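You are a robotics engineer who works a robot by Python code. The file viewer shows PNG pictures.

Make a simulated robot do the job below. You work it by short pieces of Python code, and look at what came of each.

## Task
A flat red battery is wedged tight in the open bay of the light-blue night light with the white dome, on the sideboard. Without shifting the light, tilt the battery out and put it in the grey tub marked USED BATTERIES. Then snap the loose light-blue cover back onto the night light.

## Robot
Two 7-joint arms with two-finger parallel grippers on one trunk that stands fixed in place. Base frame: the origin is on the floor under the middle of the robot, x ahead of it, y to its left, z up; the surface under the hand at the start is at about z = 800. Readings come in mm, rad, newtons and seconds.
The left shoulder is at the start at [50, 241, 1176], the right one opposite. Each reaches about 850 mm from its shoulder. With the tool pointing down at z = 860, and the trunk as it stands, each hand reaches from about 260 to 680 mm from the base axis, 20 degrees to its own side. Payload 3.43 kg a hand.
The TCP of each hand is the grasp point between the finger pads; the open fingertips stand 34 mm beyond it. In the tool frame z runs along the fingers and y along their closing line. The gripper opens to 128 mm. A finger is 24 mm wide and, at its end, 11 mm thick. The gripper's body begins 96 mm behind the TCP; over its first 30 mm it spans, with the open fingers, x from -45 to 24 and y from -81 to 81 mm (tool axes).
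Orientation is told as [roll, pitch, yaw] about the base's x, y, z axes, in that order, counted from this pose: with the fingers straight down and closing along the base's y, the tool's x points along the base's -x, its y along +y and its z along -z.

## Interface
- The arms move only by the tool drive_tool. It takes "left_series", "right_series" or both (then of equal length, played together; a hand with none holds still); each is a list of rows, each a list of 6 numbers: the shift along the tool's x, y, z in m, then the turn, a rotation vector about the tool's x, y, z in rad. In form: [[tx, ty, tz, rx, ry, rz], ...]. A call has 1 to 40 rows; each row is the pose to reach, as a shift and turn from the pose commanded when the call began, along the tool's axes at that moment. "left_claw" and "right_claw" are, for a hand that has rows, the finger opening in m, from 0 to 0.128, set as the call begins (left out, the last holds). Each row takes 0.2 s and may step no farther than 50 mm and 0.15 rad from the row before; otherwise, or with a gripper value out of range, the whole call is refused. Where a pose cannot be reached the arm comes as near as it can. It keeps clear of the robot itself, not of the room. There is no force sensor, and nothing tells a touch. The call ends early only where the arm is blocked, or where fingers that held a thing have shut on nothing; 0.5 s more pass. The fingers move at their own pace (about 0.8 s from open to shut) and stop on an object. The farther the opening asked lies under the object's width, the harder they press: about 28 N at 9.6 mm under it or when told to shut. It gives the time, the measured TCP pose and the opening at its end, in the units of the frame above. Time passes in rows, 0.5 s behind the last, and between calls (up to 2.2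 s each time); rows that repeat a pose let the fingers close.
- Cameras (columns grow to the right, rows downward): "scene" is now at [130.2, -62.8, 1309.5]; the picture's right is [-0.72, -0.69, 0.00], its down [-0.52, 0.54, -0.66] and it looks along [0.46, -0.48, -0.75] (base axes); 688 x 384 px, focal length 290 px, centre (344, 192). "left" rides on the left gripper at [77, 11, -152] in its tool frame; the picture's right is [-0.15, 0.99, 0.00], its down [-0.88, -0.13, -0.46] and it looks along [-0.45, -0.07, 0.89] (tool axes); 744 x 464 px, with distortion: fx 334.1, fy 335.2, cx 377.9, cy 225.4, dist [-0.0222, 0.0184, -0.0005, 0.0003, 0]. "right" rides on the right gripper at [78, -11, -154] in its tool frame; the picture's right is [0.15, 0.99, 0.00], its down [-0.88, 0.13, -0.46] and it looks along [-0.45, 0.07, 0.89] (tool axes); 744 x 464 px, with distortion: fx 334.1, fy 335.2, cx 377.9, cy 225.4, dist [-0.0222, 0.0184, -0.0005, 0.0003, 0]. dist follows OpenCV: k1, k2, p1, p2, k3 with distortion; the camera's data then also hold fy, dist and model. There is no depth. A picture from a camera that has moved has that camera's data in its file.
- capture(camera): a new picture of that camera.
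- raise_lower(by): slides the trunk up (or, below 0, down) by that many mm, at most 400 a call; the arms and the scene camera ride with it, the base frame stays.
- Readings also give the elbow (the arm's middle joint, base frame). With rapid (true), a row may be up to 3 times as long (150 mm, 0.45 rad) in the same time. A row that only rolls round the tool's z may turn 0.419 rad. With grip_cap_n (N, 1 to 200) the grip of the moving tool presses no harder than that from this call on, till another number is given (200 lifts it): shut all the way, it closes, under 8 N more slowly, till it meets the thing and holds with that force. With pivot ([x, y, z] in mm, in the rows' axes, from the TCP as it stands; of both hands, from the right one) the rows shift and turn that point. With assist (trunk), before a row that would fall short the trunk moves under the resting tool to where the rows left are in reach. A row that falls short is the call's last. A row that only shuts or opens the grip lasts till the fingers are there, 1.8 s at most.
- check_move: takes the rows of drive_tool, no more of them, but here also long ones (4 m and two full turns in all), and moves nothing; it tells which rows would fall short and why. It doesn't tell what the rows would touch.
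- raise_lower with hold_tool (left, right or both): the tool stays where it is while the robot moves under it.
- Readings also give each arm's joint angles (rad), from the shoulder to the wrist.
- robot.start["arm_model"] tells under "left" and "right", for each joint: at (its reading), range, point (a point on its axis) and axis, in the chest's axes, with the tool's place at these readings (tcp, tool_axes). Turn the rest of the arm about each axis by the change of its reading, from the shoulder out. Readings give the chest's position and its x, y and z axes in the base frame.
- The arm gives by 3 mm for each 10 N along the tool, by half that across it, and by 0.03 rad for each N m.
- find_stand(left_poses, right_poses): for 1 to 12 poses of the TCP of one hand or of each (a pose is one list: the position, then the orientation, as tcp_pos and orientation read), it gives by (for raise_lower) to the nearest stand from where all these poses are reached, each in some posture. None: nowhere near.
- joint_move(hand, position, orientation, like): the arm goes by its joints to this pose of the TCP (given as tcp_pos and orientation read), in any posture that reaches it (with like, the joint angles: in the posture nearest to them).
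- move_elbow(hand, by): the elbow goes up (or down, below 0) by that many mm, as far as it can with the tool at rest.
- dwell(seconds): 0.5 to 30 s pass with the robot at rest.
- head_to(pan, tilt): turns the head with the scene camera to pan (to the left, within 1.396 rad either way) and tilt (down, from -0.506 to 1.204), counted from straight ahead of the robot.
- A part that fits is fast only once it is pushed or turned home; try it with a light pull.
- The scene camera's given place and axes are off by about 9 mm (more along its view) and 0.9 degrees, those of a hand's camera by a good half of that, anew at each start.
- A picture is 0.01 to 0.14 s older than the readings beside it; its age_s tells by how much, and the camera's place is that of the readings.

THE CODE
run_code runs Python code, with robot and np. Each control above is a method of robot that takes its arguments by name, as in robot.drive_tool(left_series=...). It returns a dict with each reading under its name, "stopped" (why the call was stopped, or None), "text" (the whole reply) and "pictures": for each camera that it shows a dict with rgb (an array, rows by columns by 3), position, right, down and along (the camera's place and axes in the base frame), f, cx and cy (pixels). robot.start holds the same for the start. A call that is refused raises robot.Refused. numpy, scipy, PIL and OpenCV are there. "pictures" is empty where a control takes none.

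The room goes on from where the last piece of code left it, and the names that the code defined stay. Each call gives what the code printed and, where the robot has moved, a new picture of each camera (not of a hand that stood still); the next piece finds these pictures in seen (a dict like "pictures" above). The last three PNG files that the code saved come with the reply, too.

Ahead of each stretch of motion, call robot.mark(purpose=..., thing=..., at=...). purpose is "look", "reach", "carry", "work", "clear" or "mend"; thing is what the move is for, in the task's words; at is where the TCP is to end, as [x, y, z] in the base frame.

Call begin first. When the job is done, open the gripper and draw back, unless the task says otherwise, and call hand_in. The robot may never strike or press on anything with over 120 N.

Request:
begin()

```text
The code runs in /workdir/runs/start0.
t: 0.0
left_tcp_pos: [439.2, -26.7, 1111.0]
left_orientation: [0.002, 0.0, 0.0]
left_width: 128.3
left_joint angles: [2.009, 0.096, -1.606, 1.342, -1.147, 1.677, -1.881]
left_elbow: [332.4, 250.0, 1307.0]
right_tcp_pos: [310.4, -391.4, 1181.5]
right_orientation: [0.0, 0.0, 0.0]
right_width: 128.2
right_joint angles: [0.086, 2.018, 0.436, 1.908, -0.948, 1.864, -2.627]
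right_elbow: [55.7, -517.9, 1319.9]
trunk travel left (down, up): [-347.0, 54.0]
chest position: [-0.2, -0.3, 1176.3]
chest axes: [[1.0, 0.0, 0.0], [0.0, 1.0, 0.0], [0.0, 0.0, 1.0]]
head pan, tilt: [-0.806, 0.845]
at 0 s; pictures: scene, right, left
```

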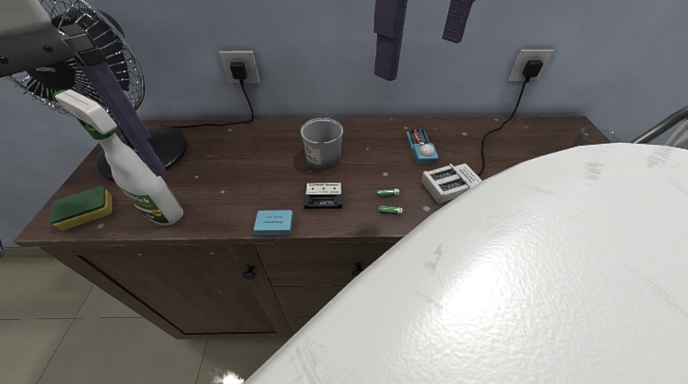

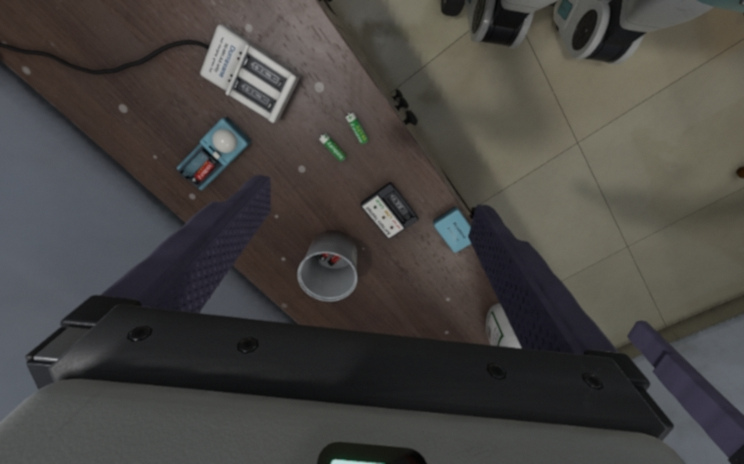

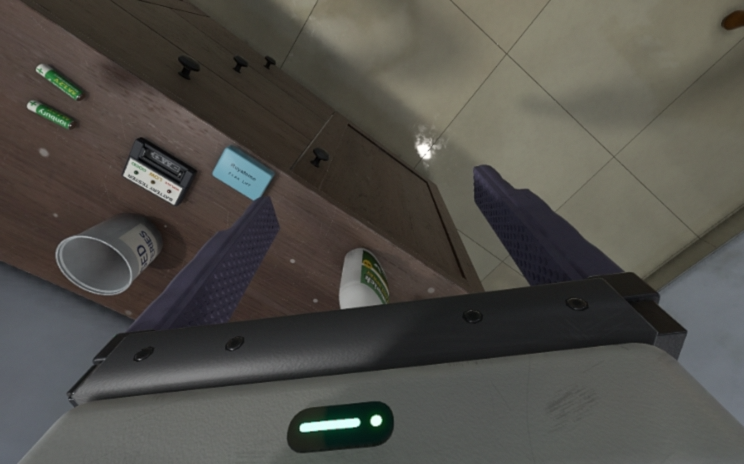

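```python
import numpy as np, cv2, json
from PIL import Image
S=robot.start
print([k for k in S])
for c,p in S['pictures'].items():
    print(c,{k:(v if k!='rgb' else v.shape) for k,v in p.items()})
print(S['arm_model'])
def crop(p,box,s,name):
    im=Image.fromarray(p['rgb']).crop(box); im=im.resize((int(im.width*s),int(im.height*s)),Image.BICUBIC); im.save(name)
crop(S['pictures']['right'],(160,100,280,210),8,'a.png')
crop(S['pictures']['scene'],(380,110,490,200),8,'b.png')
crop(S['pictures']['left'],(190,125,300,220),8,'c.png')
```

```text
['stopped', 'text', 't', 'left_tcp_pos', 'left_orientation', 'left_width', 'left_joint angles', 'left_elbow', 'right_tcp_pos', 'right_orientation', 'right_width', 'right_joint angles', 'right_elbow', 'trunk travel left (down, up)', 'chest position', 'chest axes', 'head pan, tilt', 'pictures', 'arm_model']
scene {'position': array([ 130.2,  -62.8, 1309.5]), 'right': array([-0.7219, -0.692 ,  0.    ]), 'down': array([-0.5172,  0.5395, -0.6644]), 'along': array([ 0.4598, -0.4796, -0.7474]), 'f': 290.0, 'cx': 344.0, 'cy': 192.0, 'age_s': 0.018, 'rgb': (384, 688, 3)}
right {'position': array([ 233.3, -401.7, 1334.7]), 'right': array([-1.472e-01,  9.891e-01,  4.000e-04]), 'down': array([0.88  , 0.1307, 0.4567]), 'along': array([ 0.4517,  0.0676, -0.8897]), 'f': 334.1, 'cx': 377.9, 'cy': 225.4, 'fy': 335.2, 'dist': array([-0.0222,  0.0184, -0.0005,  0.0003,  0.    ]), 'model': 'radial', 'age_s': 0.032, 'rgb': (464, 744, 3)}
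left {'position': array([ 363.2,  -14.9, 1261.5]), 'right': array([ 1.468e-01,  9.892e-01, -4.000e-04]), 'down': array([ 0.8802, -0.1305,  0.4563]), 'along': array([ 0.4513, -0.0674, -0.8899]), 'f': 334.1, 'cx': 377.9, 'cy': 225.4, 'fy': 335.2, 'dist': array([-0.0222,  0.0184, -0.0005,  0.0003,  0.    ]), 'model': 'radial', 'age_s': 0.041, 'rgb': (464, 744, 3)}
{'left': {'at': [2.00887, 0.09634, -1.605, 1.34146, -1.14668, 1.67656, -1.88077], 'range': [[-1.15192, 2.96706], [-0.40143, 2.56563], [-2.56563, 2.56563], [0.03491, 2.51327], [-2.86234, 2.86234], [-2.00713, 2.00713], [-3.00197, 3.00197]], 'point': [[50.0, 176.7, 0.0], [50.0, 241.1, 0.0], [133.8, 250.1, 39.3], [331.4, 251.1, 131.1], [377.7, 166.6, 149.4], [439.7, -26.6, 171.0], [439.7, -26.6, 116.0]], 'axis': [[0.0, -1.0, 0.0], [-0.4243, 0.0, 0.9055], [-0.9013, -0.0962, -0.4223], [0.421, 0.034, -0.9064], [-0.3038, 0.9469, -0.1056], [0.9522, 0.3055, -0.0002], [0.0001, 0.0001, 1.0]], 'slides': [False, False, False, False, False, False, False], 'tcp': [439.6, -26.6, -65.0], 'tool_axes': [[-1.0, -0.0004, 0.0001], [-0.0004, 1.0, -0.0001], [-0.0001, -0.0001, -1.0]]}, 'right': {'at': [0.08604, 2.01812, 0.4372, 1.90834, -0.94771, 1.86454, -2.62742], 'range': [[-1.15192, 2.96706], [-0.40143, 2.56563], [-2.56563, 2.56563], [0.03491, 2.51327], [-2.86234, 2.86234], [-2.00713, 2.00713], [-3.00197, 3.00197]], 'point': [[50.0, -176.8, 0.0], [50.0, -241.2, 0.0], [46.5, -325.0, 40.1], [55.9, -517.0, 142.7], [140.9, -487.5, 181.7], [310.8, -391.4, 240.8], [310.8, -391.4, 185.8]], 'axis': [[0.0, -1.0, 0.0], [-0.9963, 0.0, -0.086], [-0.0372, -0.9016, 0.4309], [-0.4921, 0.3918, 0.7774], [0.833, 0.4714, 0.2897], [-0.4926, 0.8703, 0.0003], [0.0001, 0.0004, -1.0]], 'slides': [False, False, False, False, False, False, False], 'tcp': [310.8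, -391.3, 4.8], 'tool_axes': [[-1.0, -0.001, -0.0001], [-0.001, 1.0, 0.0004], [0.0001, 0.0004, -1.0]]}}
at 0 s; pictures: a.png, b.png, c.png
```

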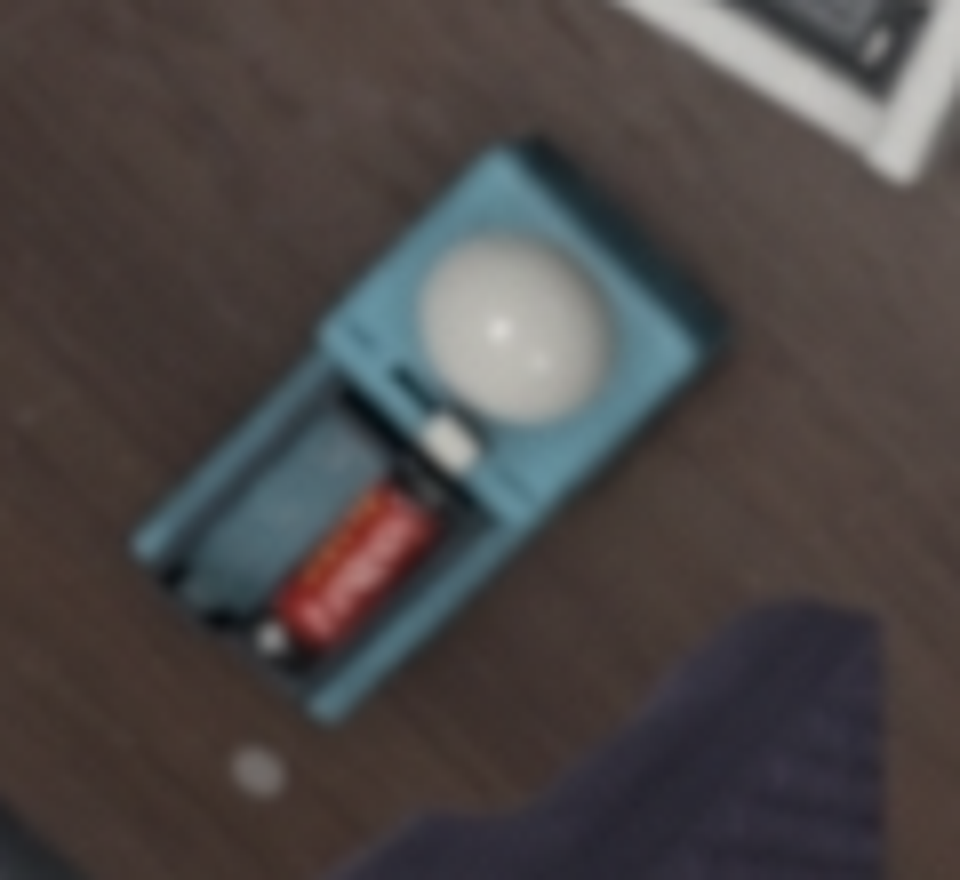

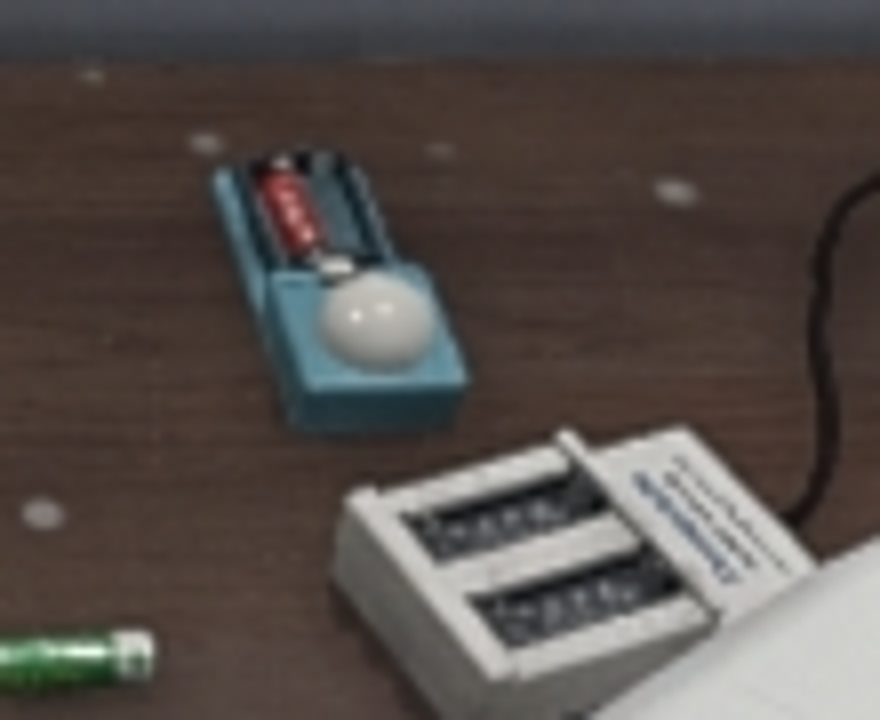

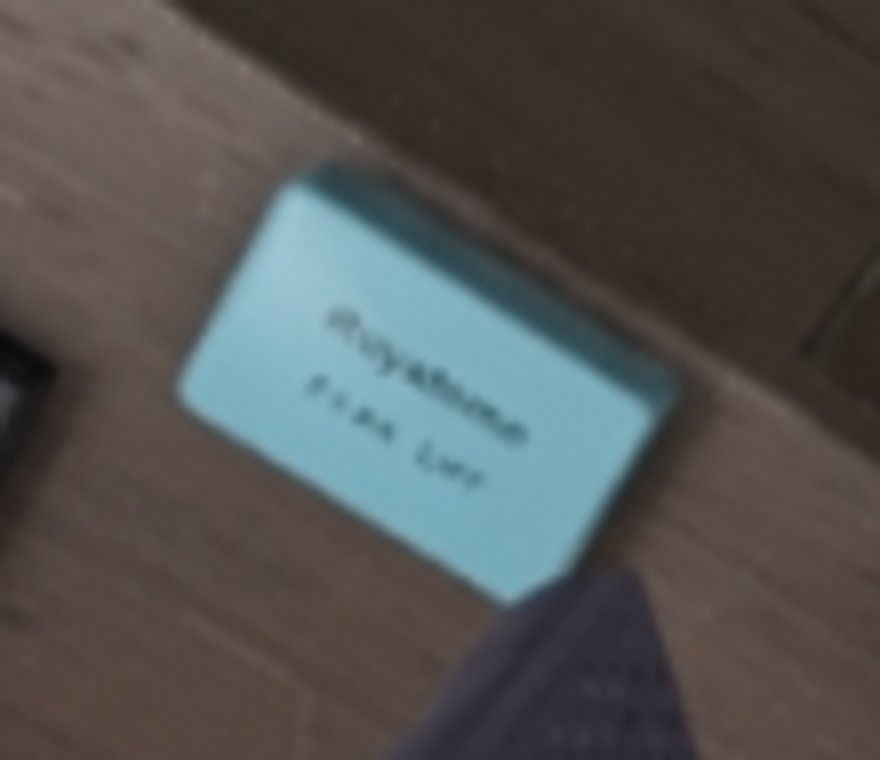

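```python
from scipy.spatial.transform import Rotation as Rot
from scipy.optimize import least_squares
np.set_printoptions(precision=3,suppress=True,linewidth=160)
def KD(p):
    K=np.array([[p['f'],0,p['cx']],[0,p.get('fy',p['f']),p['cy']],[0,0,1.]]); return K,np.array(p.get('dist',np.zeros(5)),float)
def Rc(p): return np.array([p['right'],p['down'],p['along']]).T
def ray(p,u,v):
    K,D=KD(p); x=cv2.undistortPoints(np.array([[[u,v]]],float),K,D)[0,0]
    d=Rc(p)@np.array([x[0],x[1],1]); return np.array(p['position'],float),d/np.linalg.norm(d)
def onz(p,u,v,z):
    o,d=ray(p,u,v); return o+d*(z-o[2])/d[2]
def proj(p,X):
    X=np.atleast_2d(np.array(X,float)); K,D=KD(p); Y=(X-p['position'])@Rc(p)
    return cv2.projectPoints(Y,np.zeros(3),np.zeros(3),K,D)[0][:,0]
def tri(obs):
    A=np.zeros((3,3));b=np.zeros(3)
    for p,u,v in obs:
        o,d=ray(p,u,v);M=np.eye(3)-np.outer(d,d);A+=M;b+=M@o
    X=np.linalg.solve(A,b); return X,[ (proj(p,X)[0]-[u,v]).round(1) for p,u,v in obs]
P0=S['pictures']; sc,r0,l0=P0['scene'],P0['right'],P0['left']
def rr(x,y): return (r0,160+x/8-.5,100+y/8-.5)
def ss(x,y): return (sc,380+x/8-.5,110+y/8-.5)
def ll(x,y): return (l0,190+x/8-.5,125+y/8-.5)
print('top corner near-right',tri([rr(503,145),ss(468,380)]))
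print('top corner near-left',tri([rr(706,350),ss(305,388)]))
print('mid right',tri([rr(322,330),ss(425,266)]))
print('mid left',tri([rr(525,525),ss(272,272)]))
print('far left',tri([rr(325,722),ss(215,172)]))
print('spot',tri([rr(258,772),ss(205,143)]))
print('spot2',tri([(r0,301.5,169),ss(43,514),(l0,43,153)]))
print('cover', tri([ll(290,180),(sc,291,230),]),tri([ll(175,400),(sc,292,209.5),(r0,434,224)]),tri([ll(655,410),(sc,253.5,230.5)]))
print('tub',tri([(sc,322,130),(r0,327,276),(l0,94,265)]))
crop(sc,(230,100,420,250),5,'a.png')
crop(r0,(280,160,490,320),5,'b.png')
crop(l0,(30,110,300,320),4,'c.png')
```

```text
top corner near-right (array([ 343.35 , -616.394,  828.511]), [array([-1. , -3.8]), array([-2.1, -0.8])])
top corner near-left (array([ 377.679, -580.765,  826.557]), [array([-0.6, -2.8]), array([-1.5, -0.7])])
mid right (array([ 381.276, -650.169,  832.972]), [array([-1. , -3.6]), array([-1.9, -0.8])])
mid left (array([ 414.996, -614.551,  832.254]), [array([-0.7, -2.9]), array([-1.6, -0.8])])
far left (array([ 469.784, -664.514,  816.931]), [array([-0.5, -2.4]), array([-1.3, -0.7])])
spot (array([ 485.673, -682.051,  812.089]), [array([-0.5, -2.3]), array([-1.2, -0.7])])
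spot2 (array([ 416.79 , -503.385,  797.433]), [array([-0.5, -2.3]), array([-1.7, -0. ]), array([-1.6,  0.5])])
cover (array([ 442.013, -232.205,  814.676]), [array([ 1.3, -0.7]), array([ 0.4, -0.9])]) (array([ 477.588, -265.659,  818.077]), [array([0.7, 1.2]), array([ 0.7, -0.1]), array([ 0.6, -0.4])]) (array([ 485.104, -175.684,  830.807]), [array([ 1.9, -1.2]), array([ 0.7, -1.4])])
tub (array([ 559.957, -435.366,  889.568]), [array([-0. ,  1.4]), array([ 0.6, -1.3]), array([-2.5,  3.6])])
at 0 s; pictures: a.png, b.png, c.png
```

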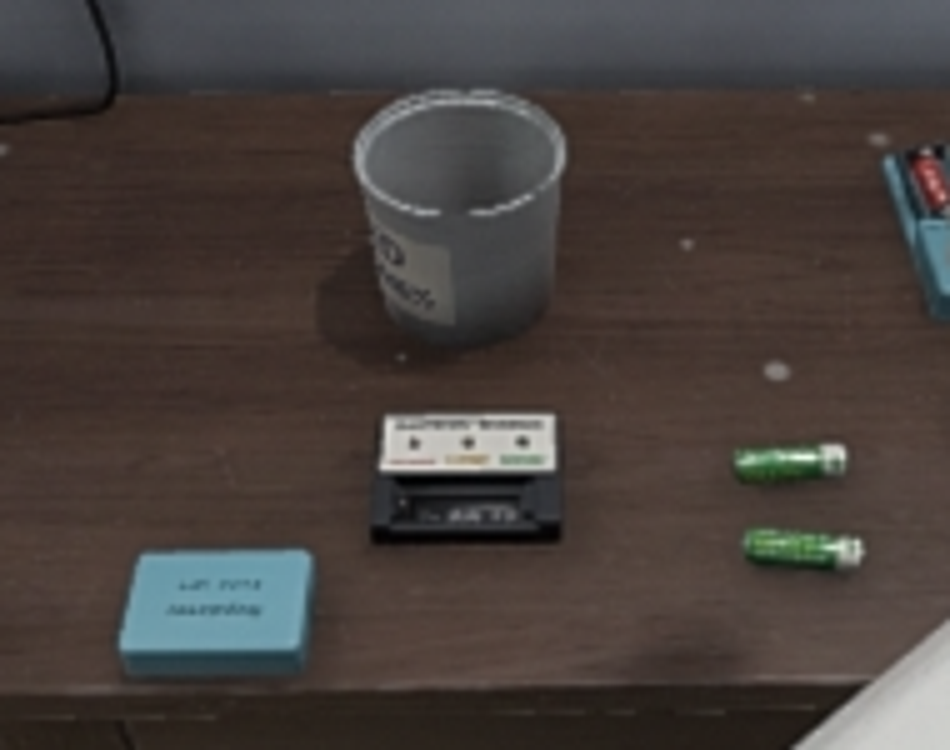

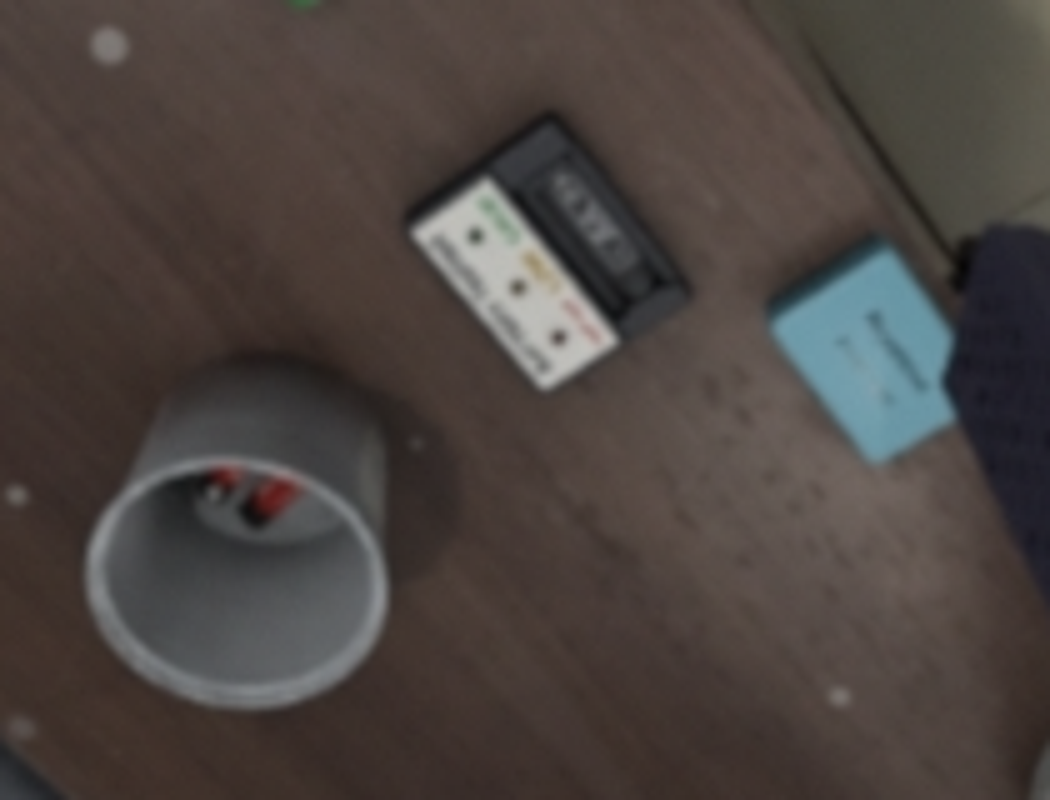

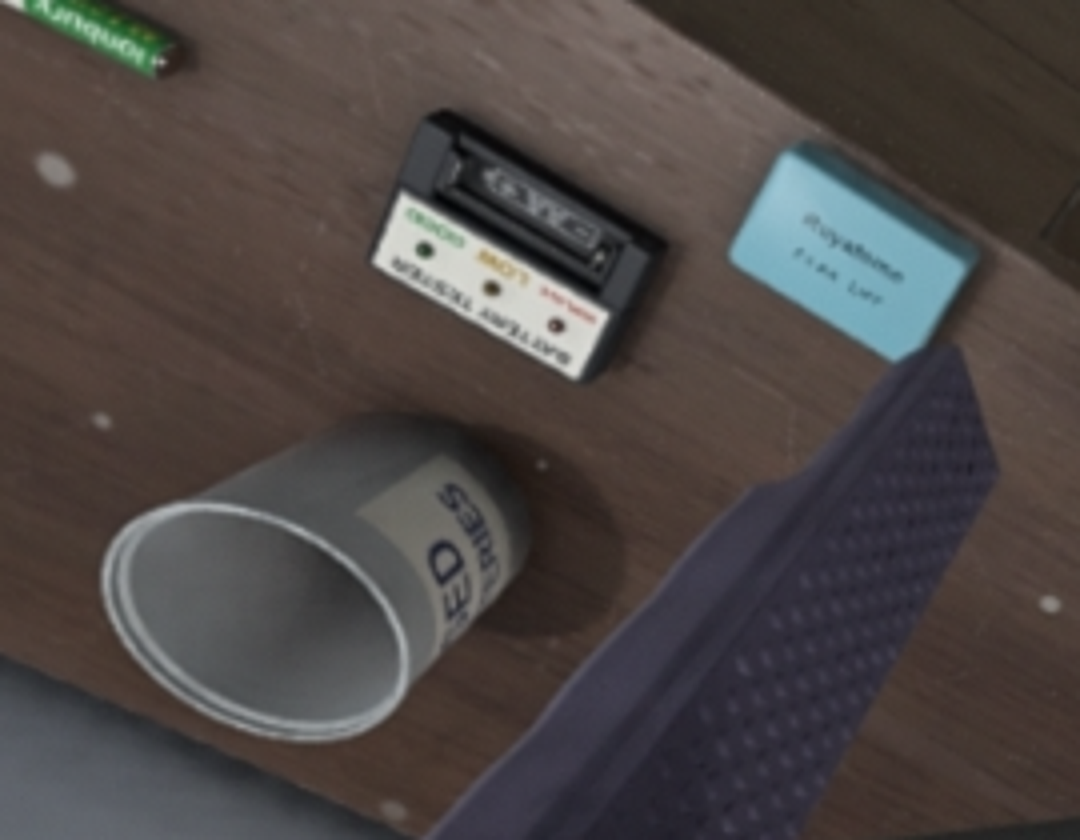

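```python
R0=np.diag([-1.,1,-1])
def Rof(o): return Rot.from_euler('xyz',o).as_matrix()@R0
def ori(R): return Rot.from_matrix(R@R0.T).as_euler('xyz')
cmd={h:[np.array(S[h+'_tcp_pos'],float),Rof(S[h+'_orientation'])] for h in('left','right')}
def rows_of(h,poses):
    p0,Q=cmd[h]
    return [list(map(float,np.r_[Q.T@(np.array(p)-p0)/1000,Rot.from_matrix(Q.T@R).as_rotvec()])) for p,R in poses]
def interp(a,b,n,ease=True):
    (pa,Ra),(pb,Rb)=a,b; rv=Rot.from_matrix(Ra.T@Rb).as_rotvec(); out=[]
    for i in range(1,n+1):
        t=i/n
        if ease: t=0.5*t+0.5*(t*t*(3-2*t))
        out.append((np.array(pa)+(np.array(pb)-pa)*t,Ra@Rot.from_rotvec(rv*t).as_matrix()))
    return out
def nsteps(a,b,dl=35,da=0.11):
    return max(1,int(np.ceil(max(np.linalg.norm(np.array(b[0])-a[0])/dl,np.linalg.norm(Rot.from_matrix(a[1].T@b[1]).as_rotvec())/da))))
LOG=[]
def go(poses,claw=None,h='right',**kw):
    a={h+'_series':rows_of(h,poses)}
    if claw is not None: a[h+'_claw']=claw/1000
    r=robot.drive_tool(**a,**kw)
    cmd[h]=[np.array(poses[-1][0],float),poses[-1][1]]
    LOG.append(r)
    print('stopped',r['stopped'],'t',r['t'],'cmd',cmd[h][0],ori(cmd[h][1]),'meas',r[h+'_tcp_pos'],r[h+'_orientation'],'w',r[h+'_width'])
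    return r
for uv in [(200,120),(400,117.5),(560,116)]: print('wall',onz(sc,*uv,800))
for uv in [(20,84),(150,197),(280,309)]: print('wall r',onz(r0,*uv,800))
for uv in [(503,145),(706,350),(322,330),(525,525)]: print(onz(*rr(*uv),825))
for uv in [(130,548),(325,722),(270,640),(420,480)]: print(onz(*rr(*uv),815))
y=np.radians(-42)
print(robot.find_stand(right_poses=[[435,-650,920,0,0,y],[435,-650,845,0,0,y],[560,-435,960,0,0,y],[480,-220,840,0,0,y+np.pi/2]]))
print(robot.find_stand(left_poses=[[370,-610,850,0,0,y]]))
print(robot.check_move(right_series=rows_of('right',[([430,-645,930],Rof([0,0,y])),([435,-650,845],Rof([0,0,y]))]))['text'])
```

```text
wall [ 958.308 -298.925  800.   ]
wall [ 530.636 -726.996  800.   ]
wall [  181.437 -1072.774   800.   ]
wall r [ 351.577 -917.921  800.   ]
wall r [ 508.45  -760.308  800.   ]
wall r [ 726.463 -533.068  800.   ]
[ 349.405 -616.68   825.   ]
[ 382.247 -580.43   825.   ]
[ 389.035 -653.078  825.   ]
[ 422.272 -616.814  825.   ]
[ 442.506 -700.666  815.   ]
[ 474.97  -664.957  815.   ]
[ 458.311 -674.523  815.   ]
[ 419.651 -641.323  815.   ]
{'stopped': None, 'text': 'by: 0.0', 'by': 0.0, 'pictures': {}}
{'stopped': None, 'text': 'by: None', 'by': None, 'pictures': {}}
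every row is in reach
at 0 s; pictures: scene
```

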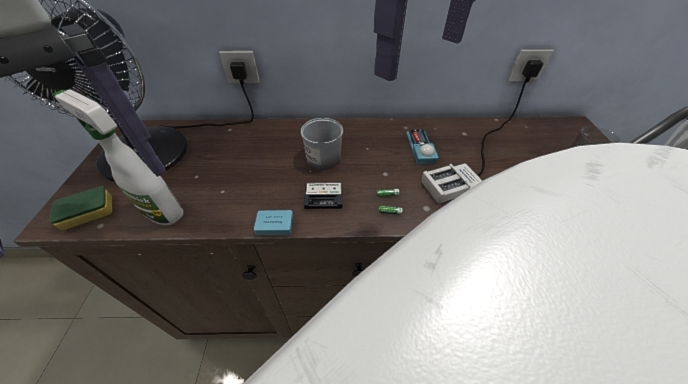

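```python
tgt=(np.array([434,-654,905.]),Rof([0,0,y]))
robot.mark(purpose='reach',thing='flat red battery',at=list(map(float,tgt[0])))
a=cmd['right']; n=14
ps=interp(a,tgt,n)
# arc: horizontal part a little ahead of the descent
ps=[(p+np.array([0,0,45*np.sin(np.pi*(i+1)/n)]),R) for i,(p,R) in enumerate(ps)]
r=go(ps,claw=34)
r1=robot.capture(camera='right')['pictures']['right']
print({k:v for k,v in r1.items() if k!='rgb'})
c=proj(r1,[415,-640,815])[0]; print(c)
crop(r1,(int(c[0]-100),int(c[1]-120),int(c[0]+100),int(c[1]+120)),4.5,'a.png')
```

```text
stopped None t 3.3 cmd [ 434. -654.  905.] [ 0.     0.    -0.733] meas [436.7, -652.8, 905.4] [-0.002, 0.006, -0.728] w 34.3
{'position': array([ 370.5, -609.8, 1060.4]), 'right': array([ 0.548,  0.836, -0.002]), 'down': array([ 0.746, -0.488,  0.452]), 'along': array([ 0.377, -0.249, -0.892]), 'f': 334.1, 'cx': 377.9, 'cy': 225.4, 'fy': 335.2, 'dist': array([-0.022,  0.018, -0.001,  0.   ,  0.   ]), 'model': 'radial', 'age_s': 0.043}
[377.236 138.794]
at 3 s; pictures: scene, right, a.png
```

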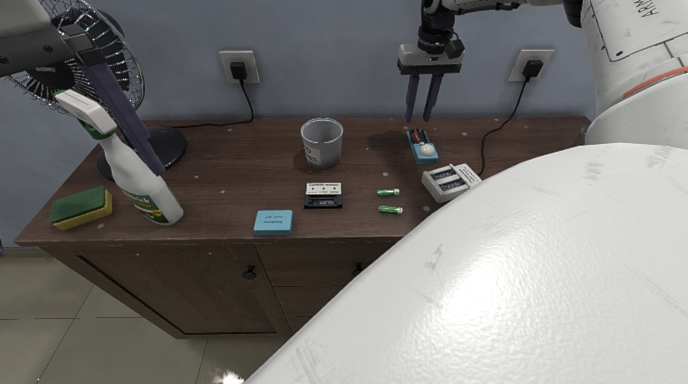

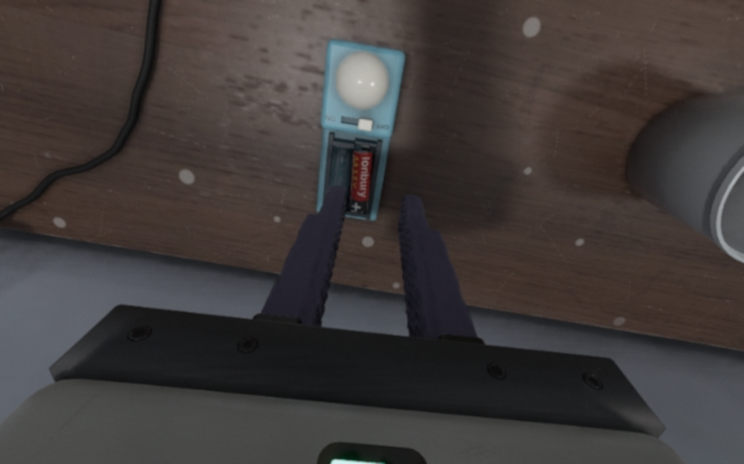

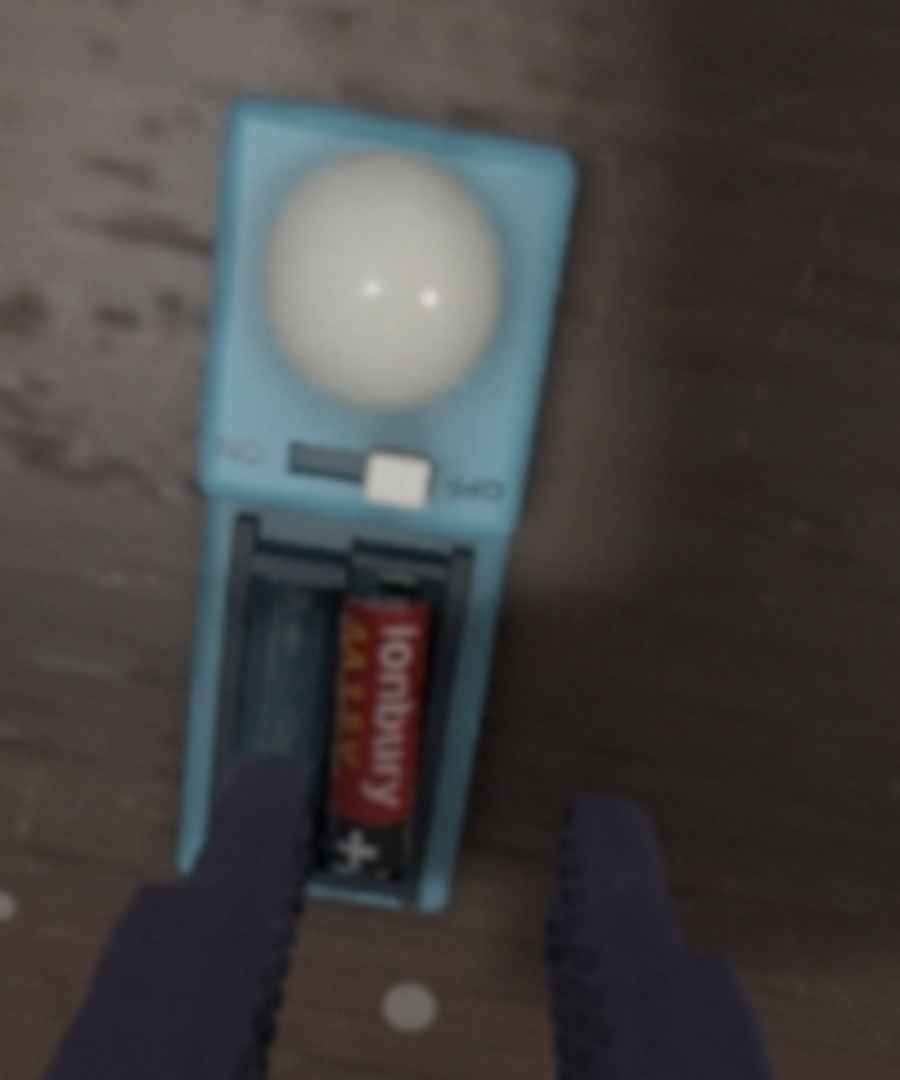

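```python
def cap(cam,n=8):
    ps=[robot.capture(camera=cam)['pictures'][cam] for i in range(n)]
    p=dict(ps[-1]); p['rgb']=np.clip(np.mean([q['rgb'].astype(float) for q in ps],0)+.5,0,255).astype(np.uint8); p['fl']=np.mean([q['rgb'].astype(float) for q in ps],0)
    return p
def view(p,box,s,name,gam=0.7,sharp=1.0,pts=None,lines=None,grid=10):
    im=p.get('fl',p['rgb']).astype(np.float32)
    if sharp: im=im+sharp*(im-cv2.GaussianBlur(im,(0,0),1.3))
    im=(np.clip(im/255,0,1)**gam*255)
    x0,y0,x1,y1=box
    im=cv2.resize(im[y0:y1,x0:x1],None,fx=s,fy=s,interpolation=cv2.INTER_CUBIC); im=np.ascontiguousarray(np.clip(im,0,255).astype(np.uint8))
    f=lambda q:(int(round((q[0]-x0+.5)*s)),int(round((q[1]-y0+.5)*s)))
    if grid:
        for u in range((x0//grid+1)*grid,x1,grid):
            cv2.line(im,(f((u,0))[0],0),(f((u,0))[0],8),(255,255,0),1); cv2.putText(im,str(u),(f((u,0))[0]-12,20),0,0.4,(255,255,0),1)
        for v in range((y0//grid+1)*grid,y1,grid):
            cv2.line(im,(0,f((0,v))[1]),(8,f((0,v))[1]),(255,255,0),1); cv2.putText(im,str(v),(10,f((0,v))[1]+4),0,0.4,(255,255,0),1)
    if pts is not None:
        for q in pts: cv2.circle(im,f(q),3,(0,255,0),1)
    if lines is not None:
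        for L in lines:
            for i in range(len(L)-1): cv2.line(im,f(L[i]),f(L[i+1]),(255,255,0),1,cv2.LINE_AA)
    Image.fromarray(im).save(name)
r1=cap('right'); s1=cap('scene')
print({k:v for k,v in r1.items() if k not in('rgb','fl')})
print({k:v for k,v in s1.items() if k not in('rgb','fl')})
view(r1,(305,110,405,230),9,'a.png')
view(s1,(395,105,455,170),14,'b.png',sharp=0)
view(r0,(170,112,255,197),11,'c.png')
```

```text
{'position': array([ 370.5, -609.8, 1060.4]), 'right': array([ 0.548,  0.836, -0.002]), 'down': array([ 0.746, -0.488,  0.452]), 'along': array([ 0.377, -0.249, -0.892]), 'f': 334.1, 'cx': 377.9, 'cy': 225.4, 'fy': 335.2, 'dist': array([-0.022,  0.018, -0.001,  0.   ,  0.   ]), 'model': 'radial', 'age_s': 0.043}
{'position': array([ 130.1,  -62.7, 1309.5]), 'right': array([-0.722, -0.692, -0.   ]), 'down': array([-0.517,  0.539, -0.664]), 'along': array([ 0.46 , -0.48 , -0.747]), 'f': 290.0, 'cx': 344.0, 'cy': 192.0, 'age_s': 0.029}
at 3 s; pictures: a.png, b.png, c.png
```

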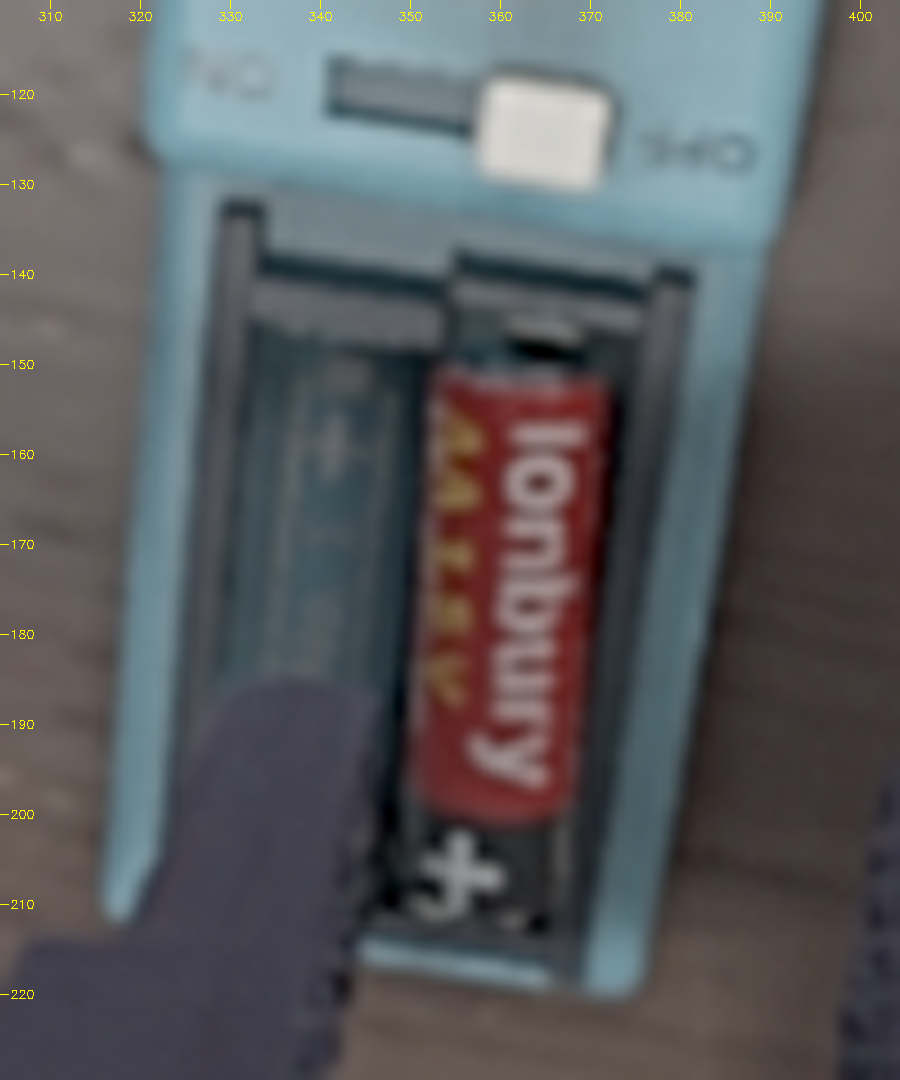

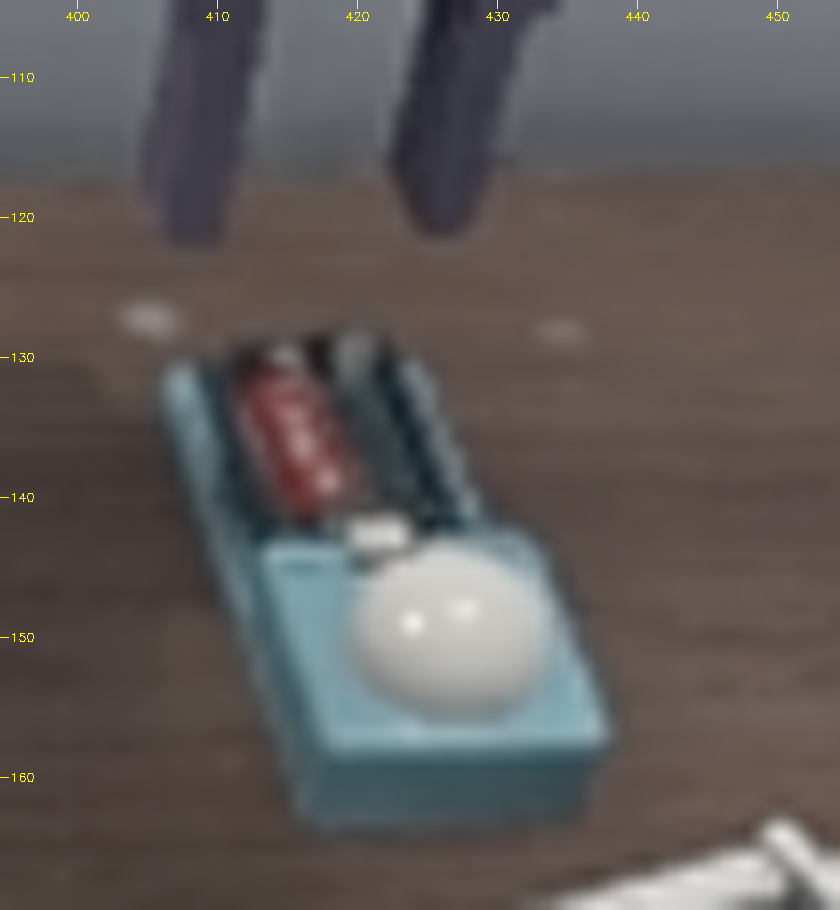

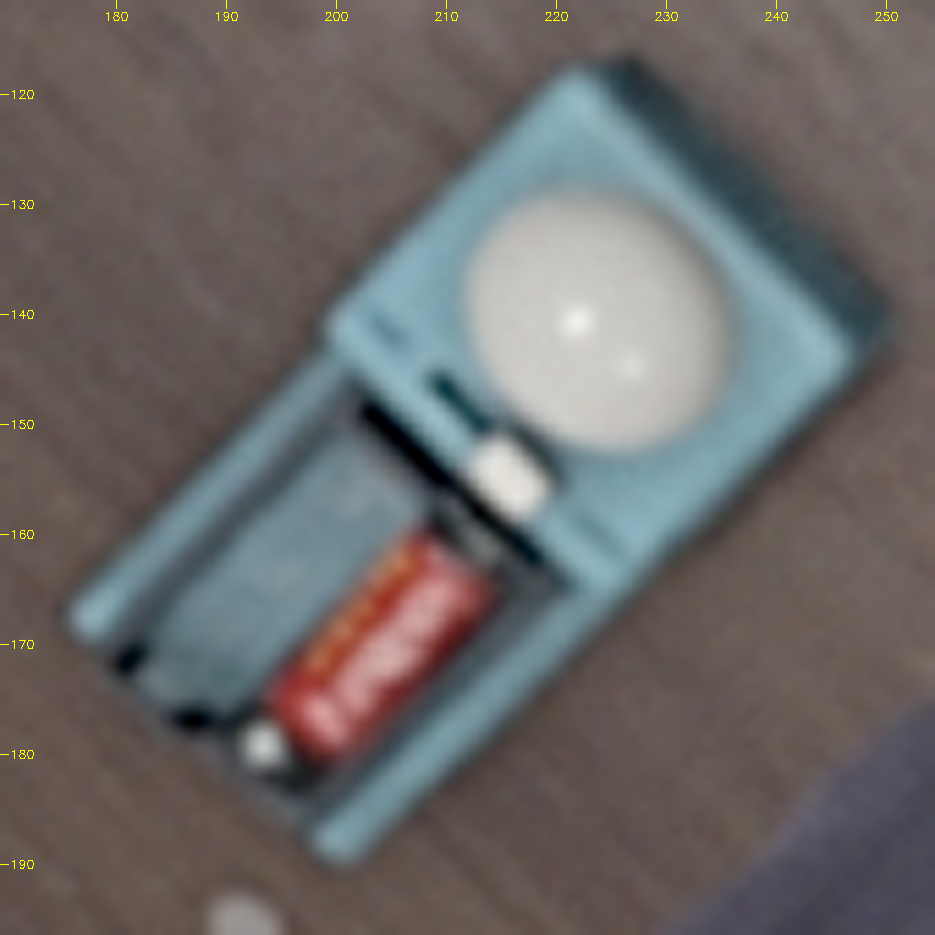

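```python
def cent(p,u,v,rad=6,it=3):
    g=p.get('fl',p['rgb']).astype(float)[...,2]
    for k in range(it):
        x0,y0=int(round(u)),int(round(v))
        if x0-rad<0 or y0-rad<0 or x0+rad>=g.shape[1] or y0+rad>=g.shape[0]: return None
        w=g[y0-rad:y0+rad+1,x0-rad:x0+rad+1]; bg=np.median(np.r_[w[0],w[-1],w[:,0],w[:,-1]]); pk=w.max()-bg
        m=np.clip(w-bg-0.3*pk,0,0.4*pk); yy,xx=np.mgrid[-rad:rad+1,-rad:rad+1]
        u=x0+(m*xx).sum()/m.sum(); v=y0+(m*yy).sum()/m.sum()
    return np.array([u,v]),pk
sp=[(531.5,27,14),(186.5,177,11),(367.5,241.5,9),(276.5,219,6),(528,171,7),(580,242,7),(620,321,8),(396,286,5),(59,222,9)]
for i,(u,v,rad) in enumerate(sp):
    c1=cent(r1,u,v,rad); X=onz(r1,*c1[0],800); o=[]
    for nm,p,rd in(('r0',r0,7),('s1',s1,5),('l0',l0,7)):
        q=proj(p,X)[0]; o.append((nm,q.round(1),cent(p,*q,rd)))
    print(i,c1,X); [print('    ',x) for x in o]
view(r1,(270,170,480,330),5,'a.png')
view(r0,(190,160,290,260),9,'b.png')
view(r0,(450,190,550,290),9,'c.png')
```

```text
0 (array([531.261,  26.693]), np.float64(57.5)) [ 412.029 -513.82   800.   ]
     ('r0', array([294.4, 163.5]), (array([301.386, 168.596]), np.float64(56.0)))
     ('s1', array([387.4, 171.8]), (array([384.833, 173.787]), np.float64(69.8125)))
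     ('l0', array([ 30.4, 151.7]), (array([ 43.362, 151.941]), np.float64(66.0)))
1 (array([186.329, 176.276]), np.float64(57.0625)) [ 357.162 -789.049  800.   ]
     ('r0', array([114.2, 102.8]), (array([122.645, 108.034]), np.float64(62.0)))
     ('s1', array([461.9, 132.6]), (array([463.955, 133.411]), np.float64(64.875)))
     ('l0', array([-225.3,  134.2]), None)
2 (array([367.456, 241.286]), np.float64(53.875)) [ 488.742 -698.96   800.   ]
     ('r0', array([184.9, 191.3]), (array([191.963, 195.812]), np.float64(59.0)))
     ('s1', array([405.8, 127.2]), (array([407.309, 132.034]), np.float64(74.375)))
     ('l0', array([-55.5, 218. ]), None)
3 (array([276.568, 218.732]), np.float64(52.1875)) [ 427.054 -752.423  800.   ]
     ('r0', array([146.9, 151.6]), (array([154.544, 156.468]), np.float64(46.0)))
     ('s1', array([433.9, 128. ]), (array([434.702, 128.328]), np.float64(24.1875)))
     ('l0', array([-132.4,  183.7]), None)
4 (array([527.446, 170.386]), np.float64(48.3125)) [ 505.264 -553.992  800.   ]
     ('r0', array([269.8, 211.3]), (array([276.047, 215.936]), np.float64(51.0)))
     ('s1', array([369.4, 147.7]), (array([366.881, 148.335]), np.float64(48.75)))
     ('l0', array([ 44.6, 215.3]), (array([ 55.048, 214.732]), np.float64(57.0)))
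5 (array([579.266, 241.74 ]), np.float64(55.875)) [ 593.589 -539.87   800.   ]
     ('r0', array([277.3, 254.5]), (array([282.835, 258.588]), np.float64(51.0)))
     ('s1', array([342.5, 136.1]), (array([340.522, 132.125]), np.float64(79.3125)))
     ('l0', array([ 85.2, 262. ]), (array([ 68.739, 266.806]), np.float64(13.0)))
6 (array([618.867, 321.143]), np.float64(31.6875)) [ 708.267 -535.553  800.   ]
     ('r0', array([278.9, 302. ]), (array([282.778, 306.27 ]), np.float64(32.5)))
     ('s1', array([314.1, 120.4]), (array([313.652, 120.362]), np.float64(82.6875)))
     ('l0', array([122. , 314.4]), (array([122.328, 320.134]), np.float64(18.0)))
7 (array([395.861, 285.   ]), np.float64(47.125)) [ 543.542 -703.068  800.   ]
     ('r0', array([186. , 219.4]), (array([189.784, 220.043]), np.float64(17.5)))
     ('s1', array([391.8, 119.1]), (array([392.21 , 106.694]), np.float64(11.0)))
     ('l0', array([-30.5, 248.9]), None)
8 (array([ 59.003, 221.996]), np.float64(59.6875)) [ 324.964 -914.358  800.   ]
     ('r0', array([15.7, 64.3]), (array([25.891, 69.999]), np.float64(60.0)))
     ('s1', array([492.1, 118.8]), (array([495.948, 119.378]), np.float64(52.875)))
     ('l0', array([-412.3,  112.3]), None)
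at 3 s; pictures: a.png, b.png, c.png
```

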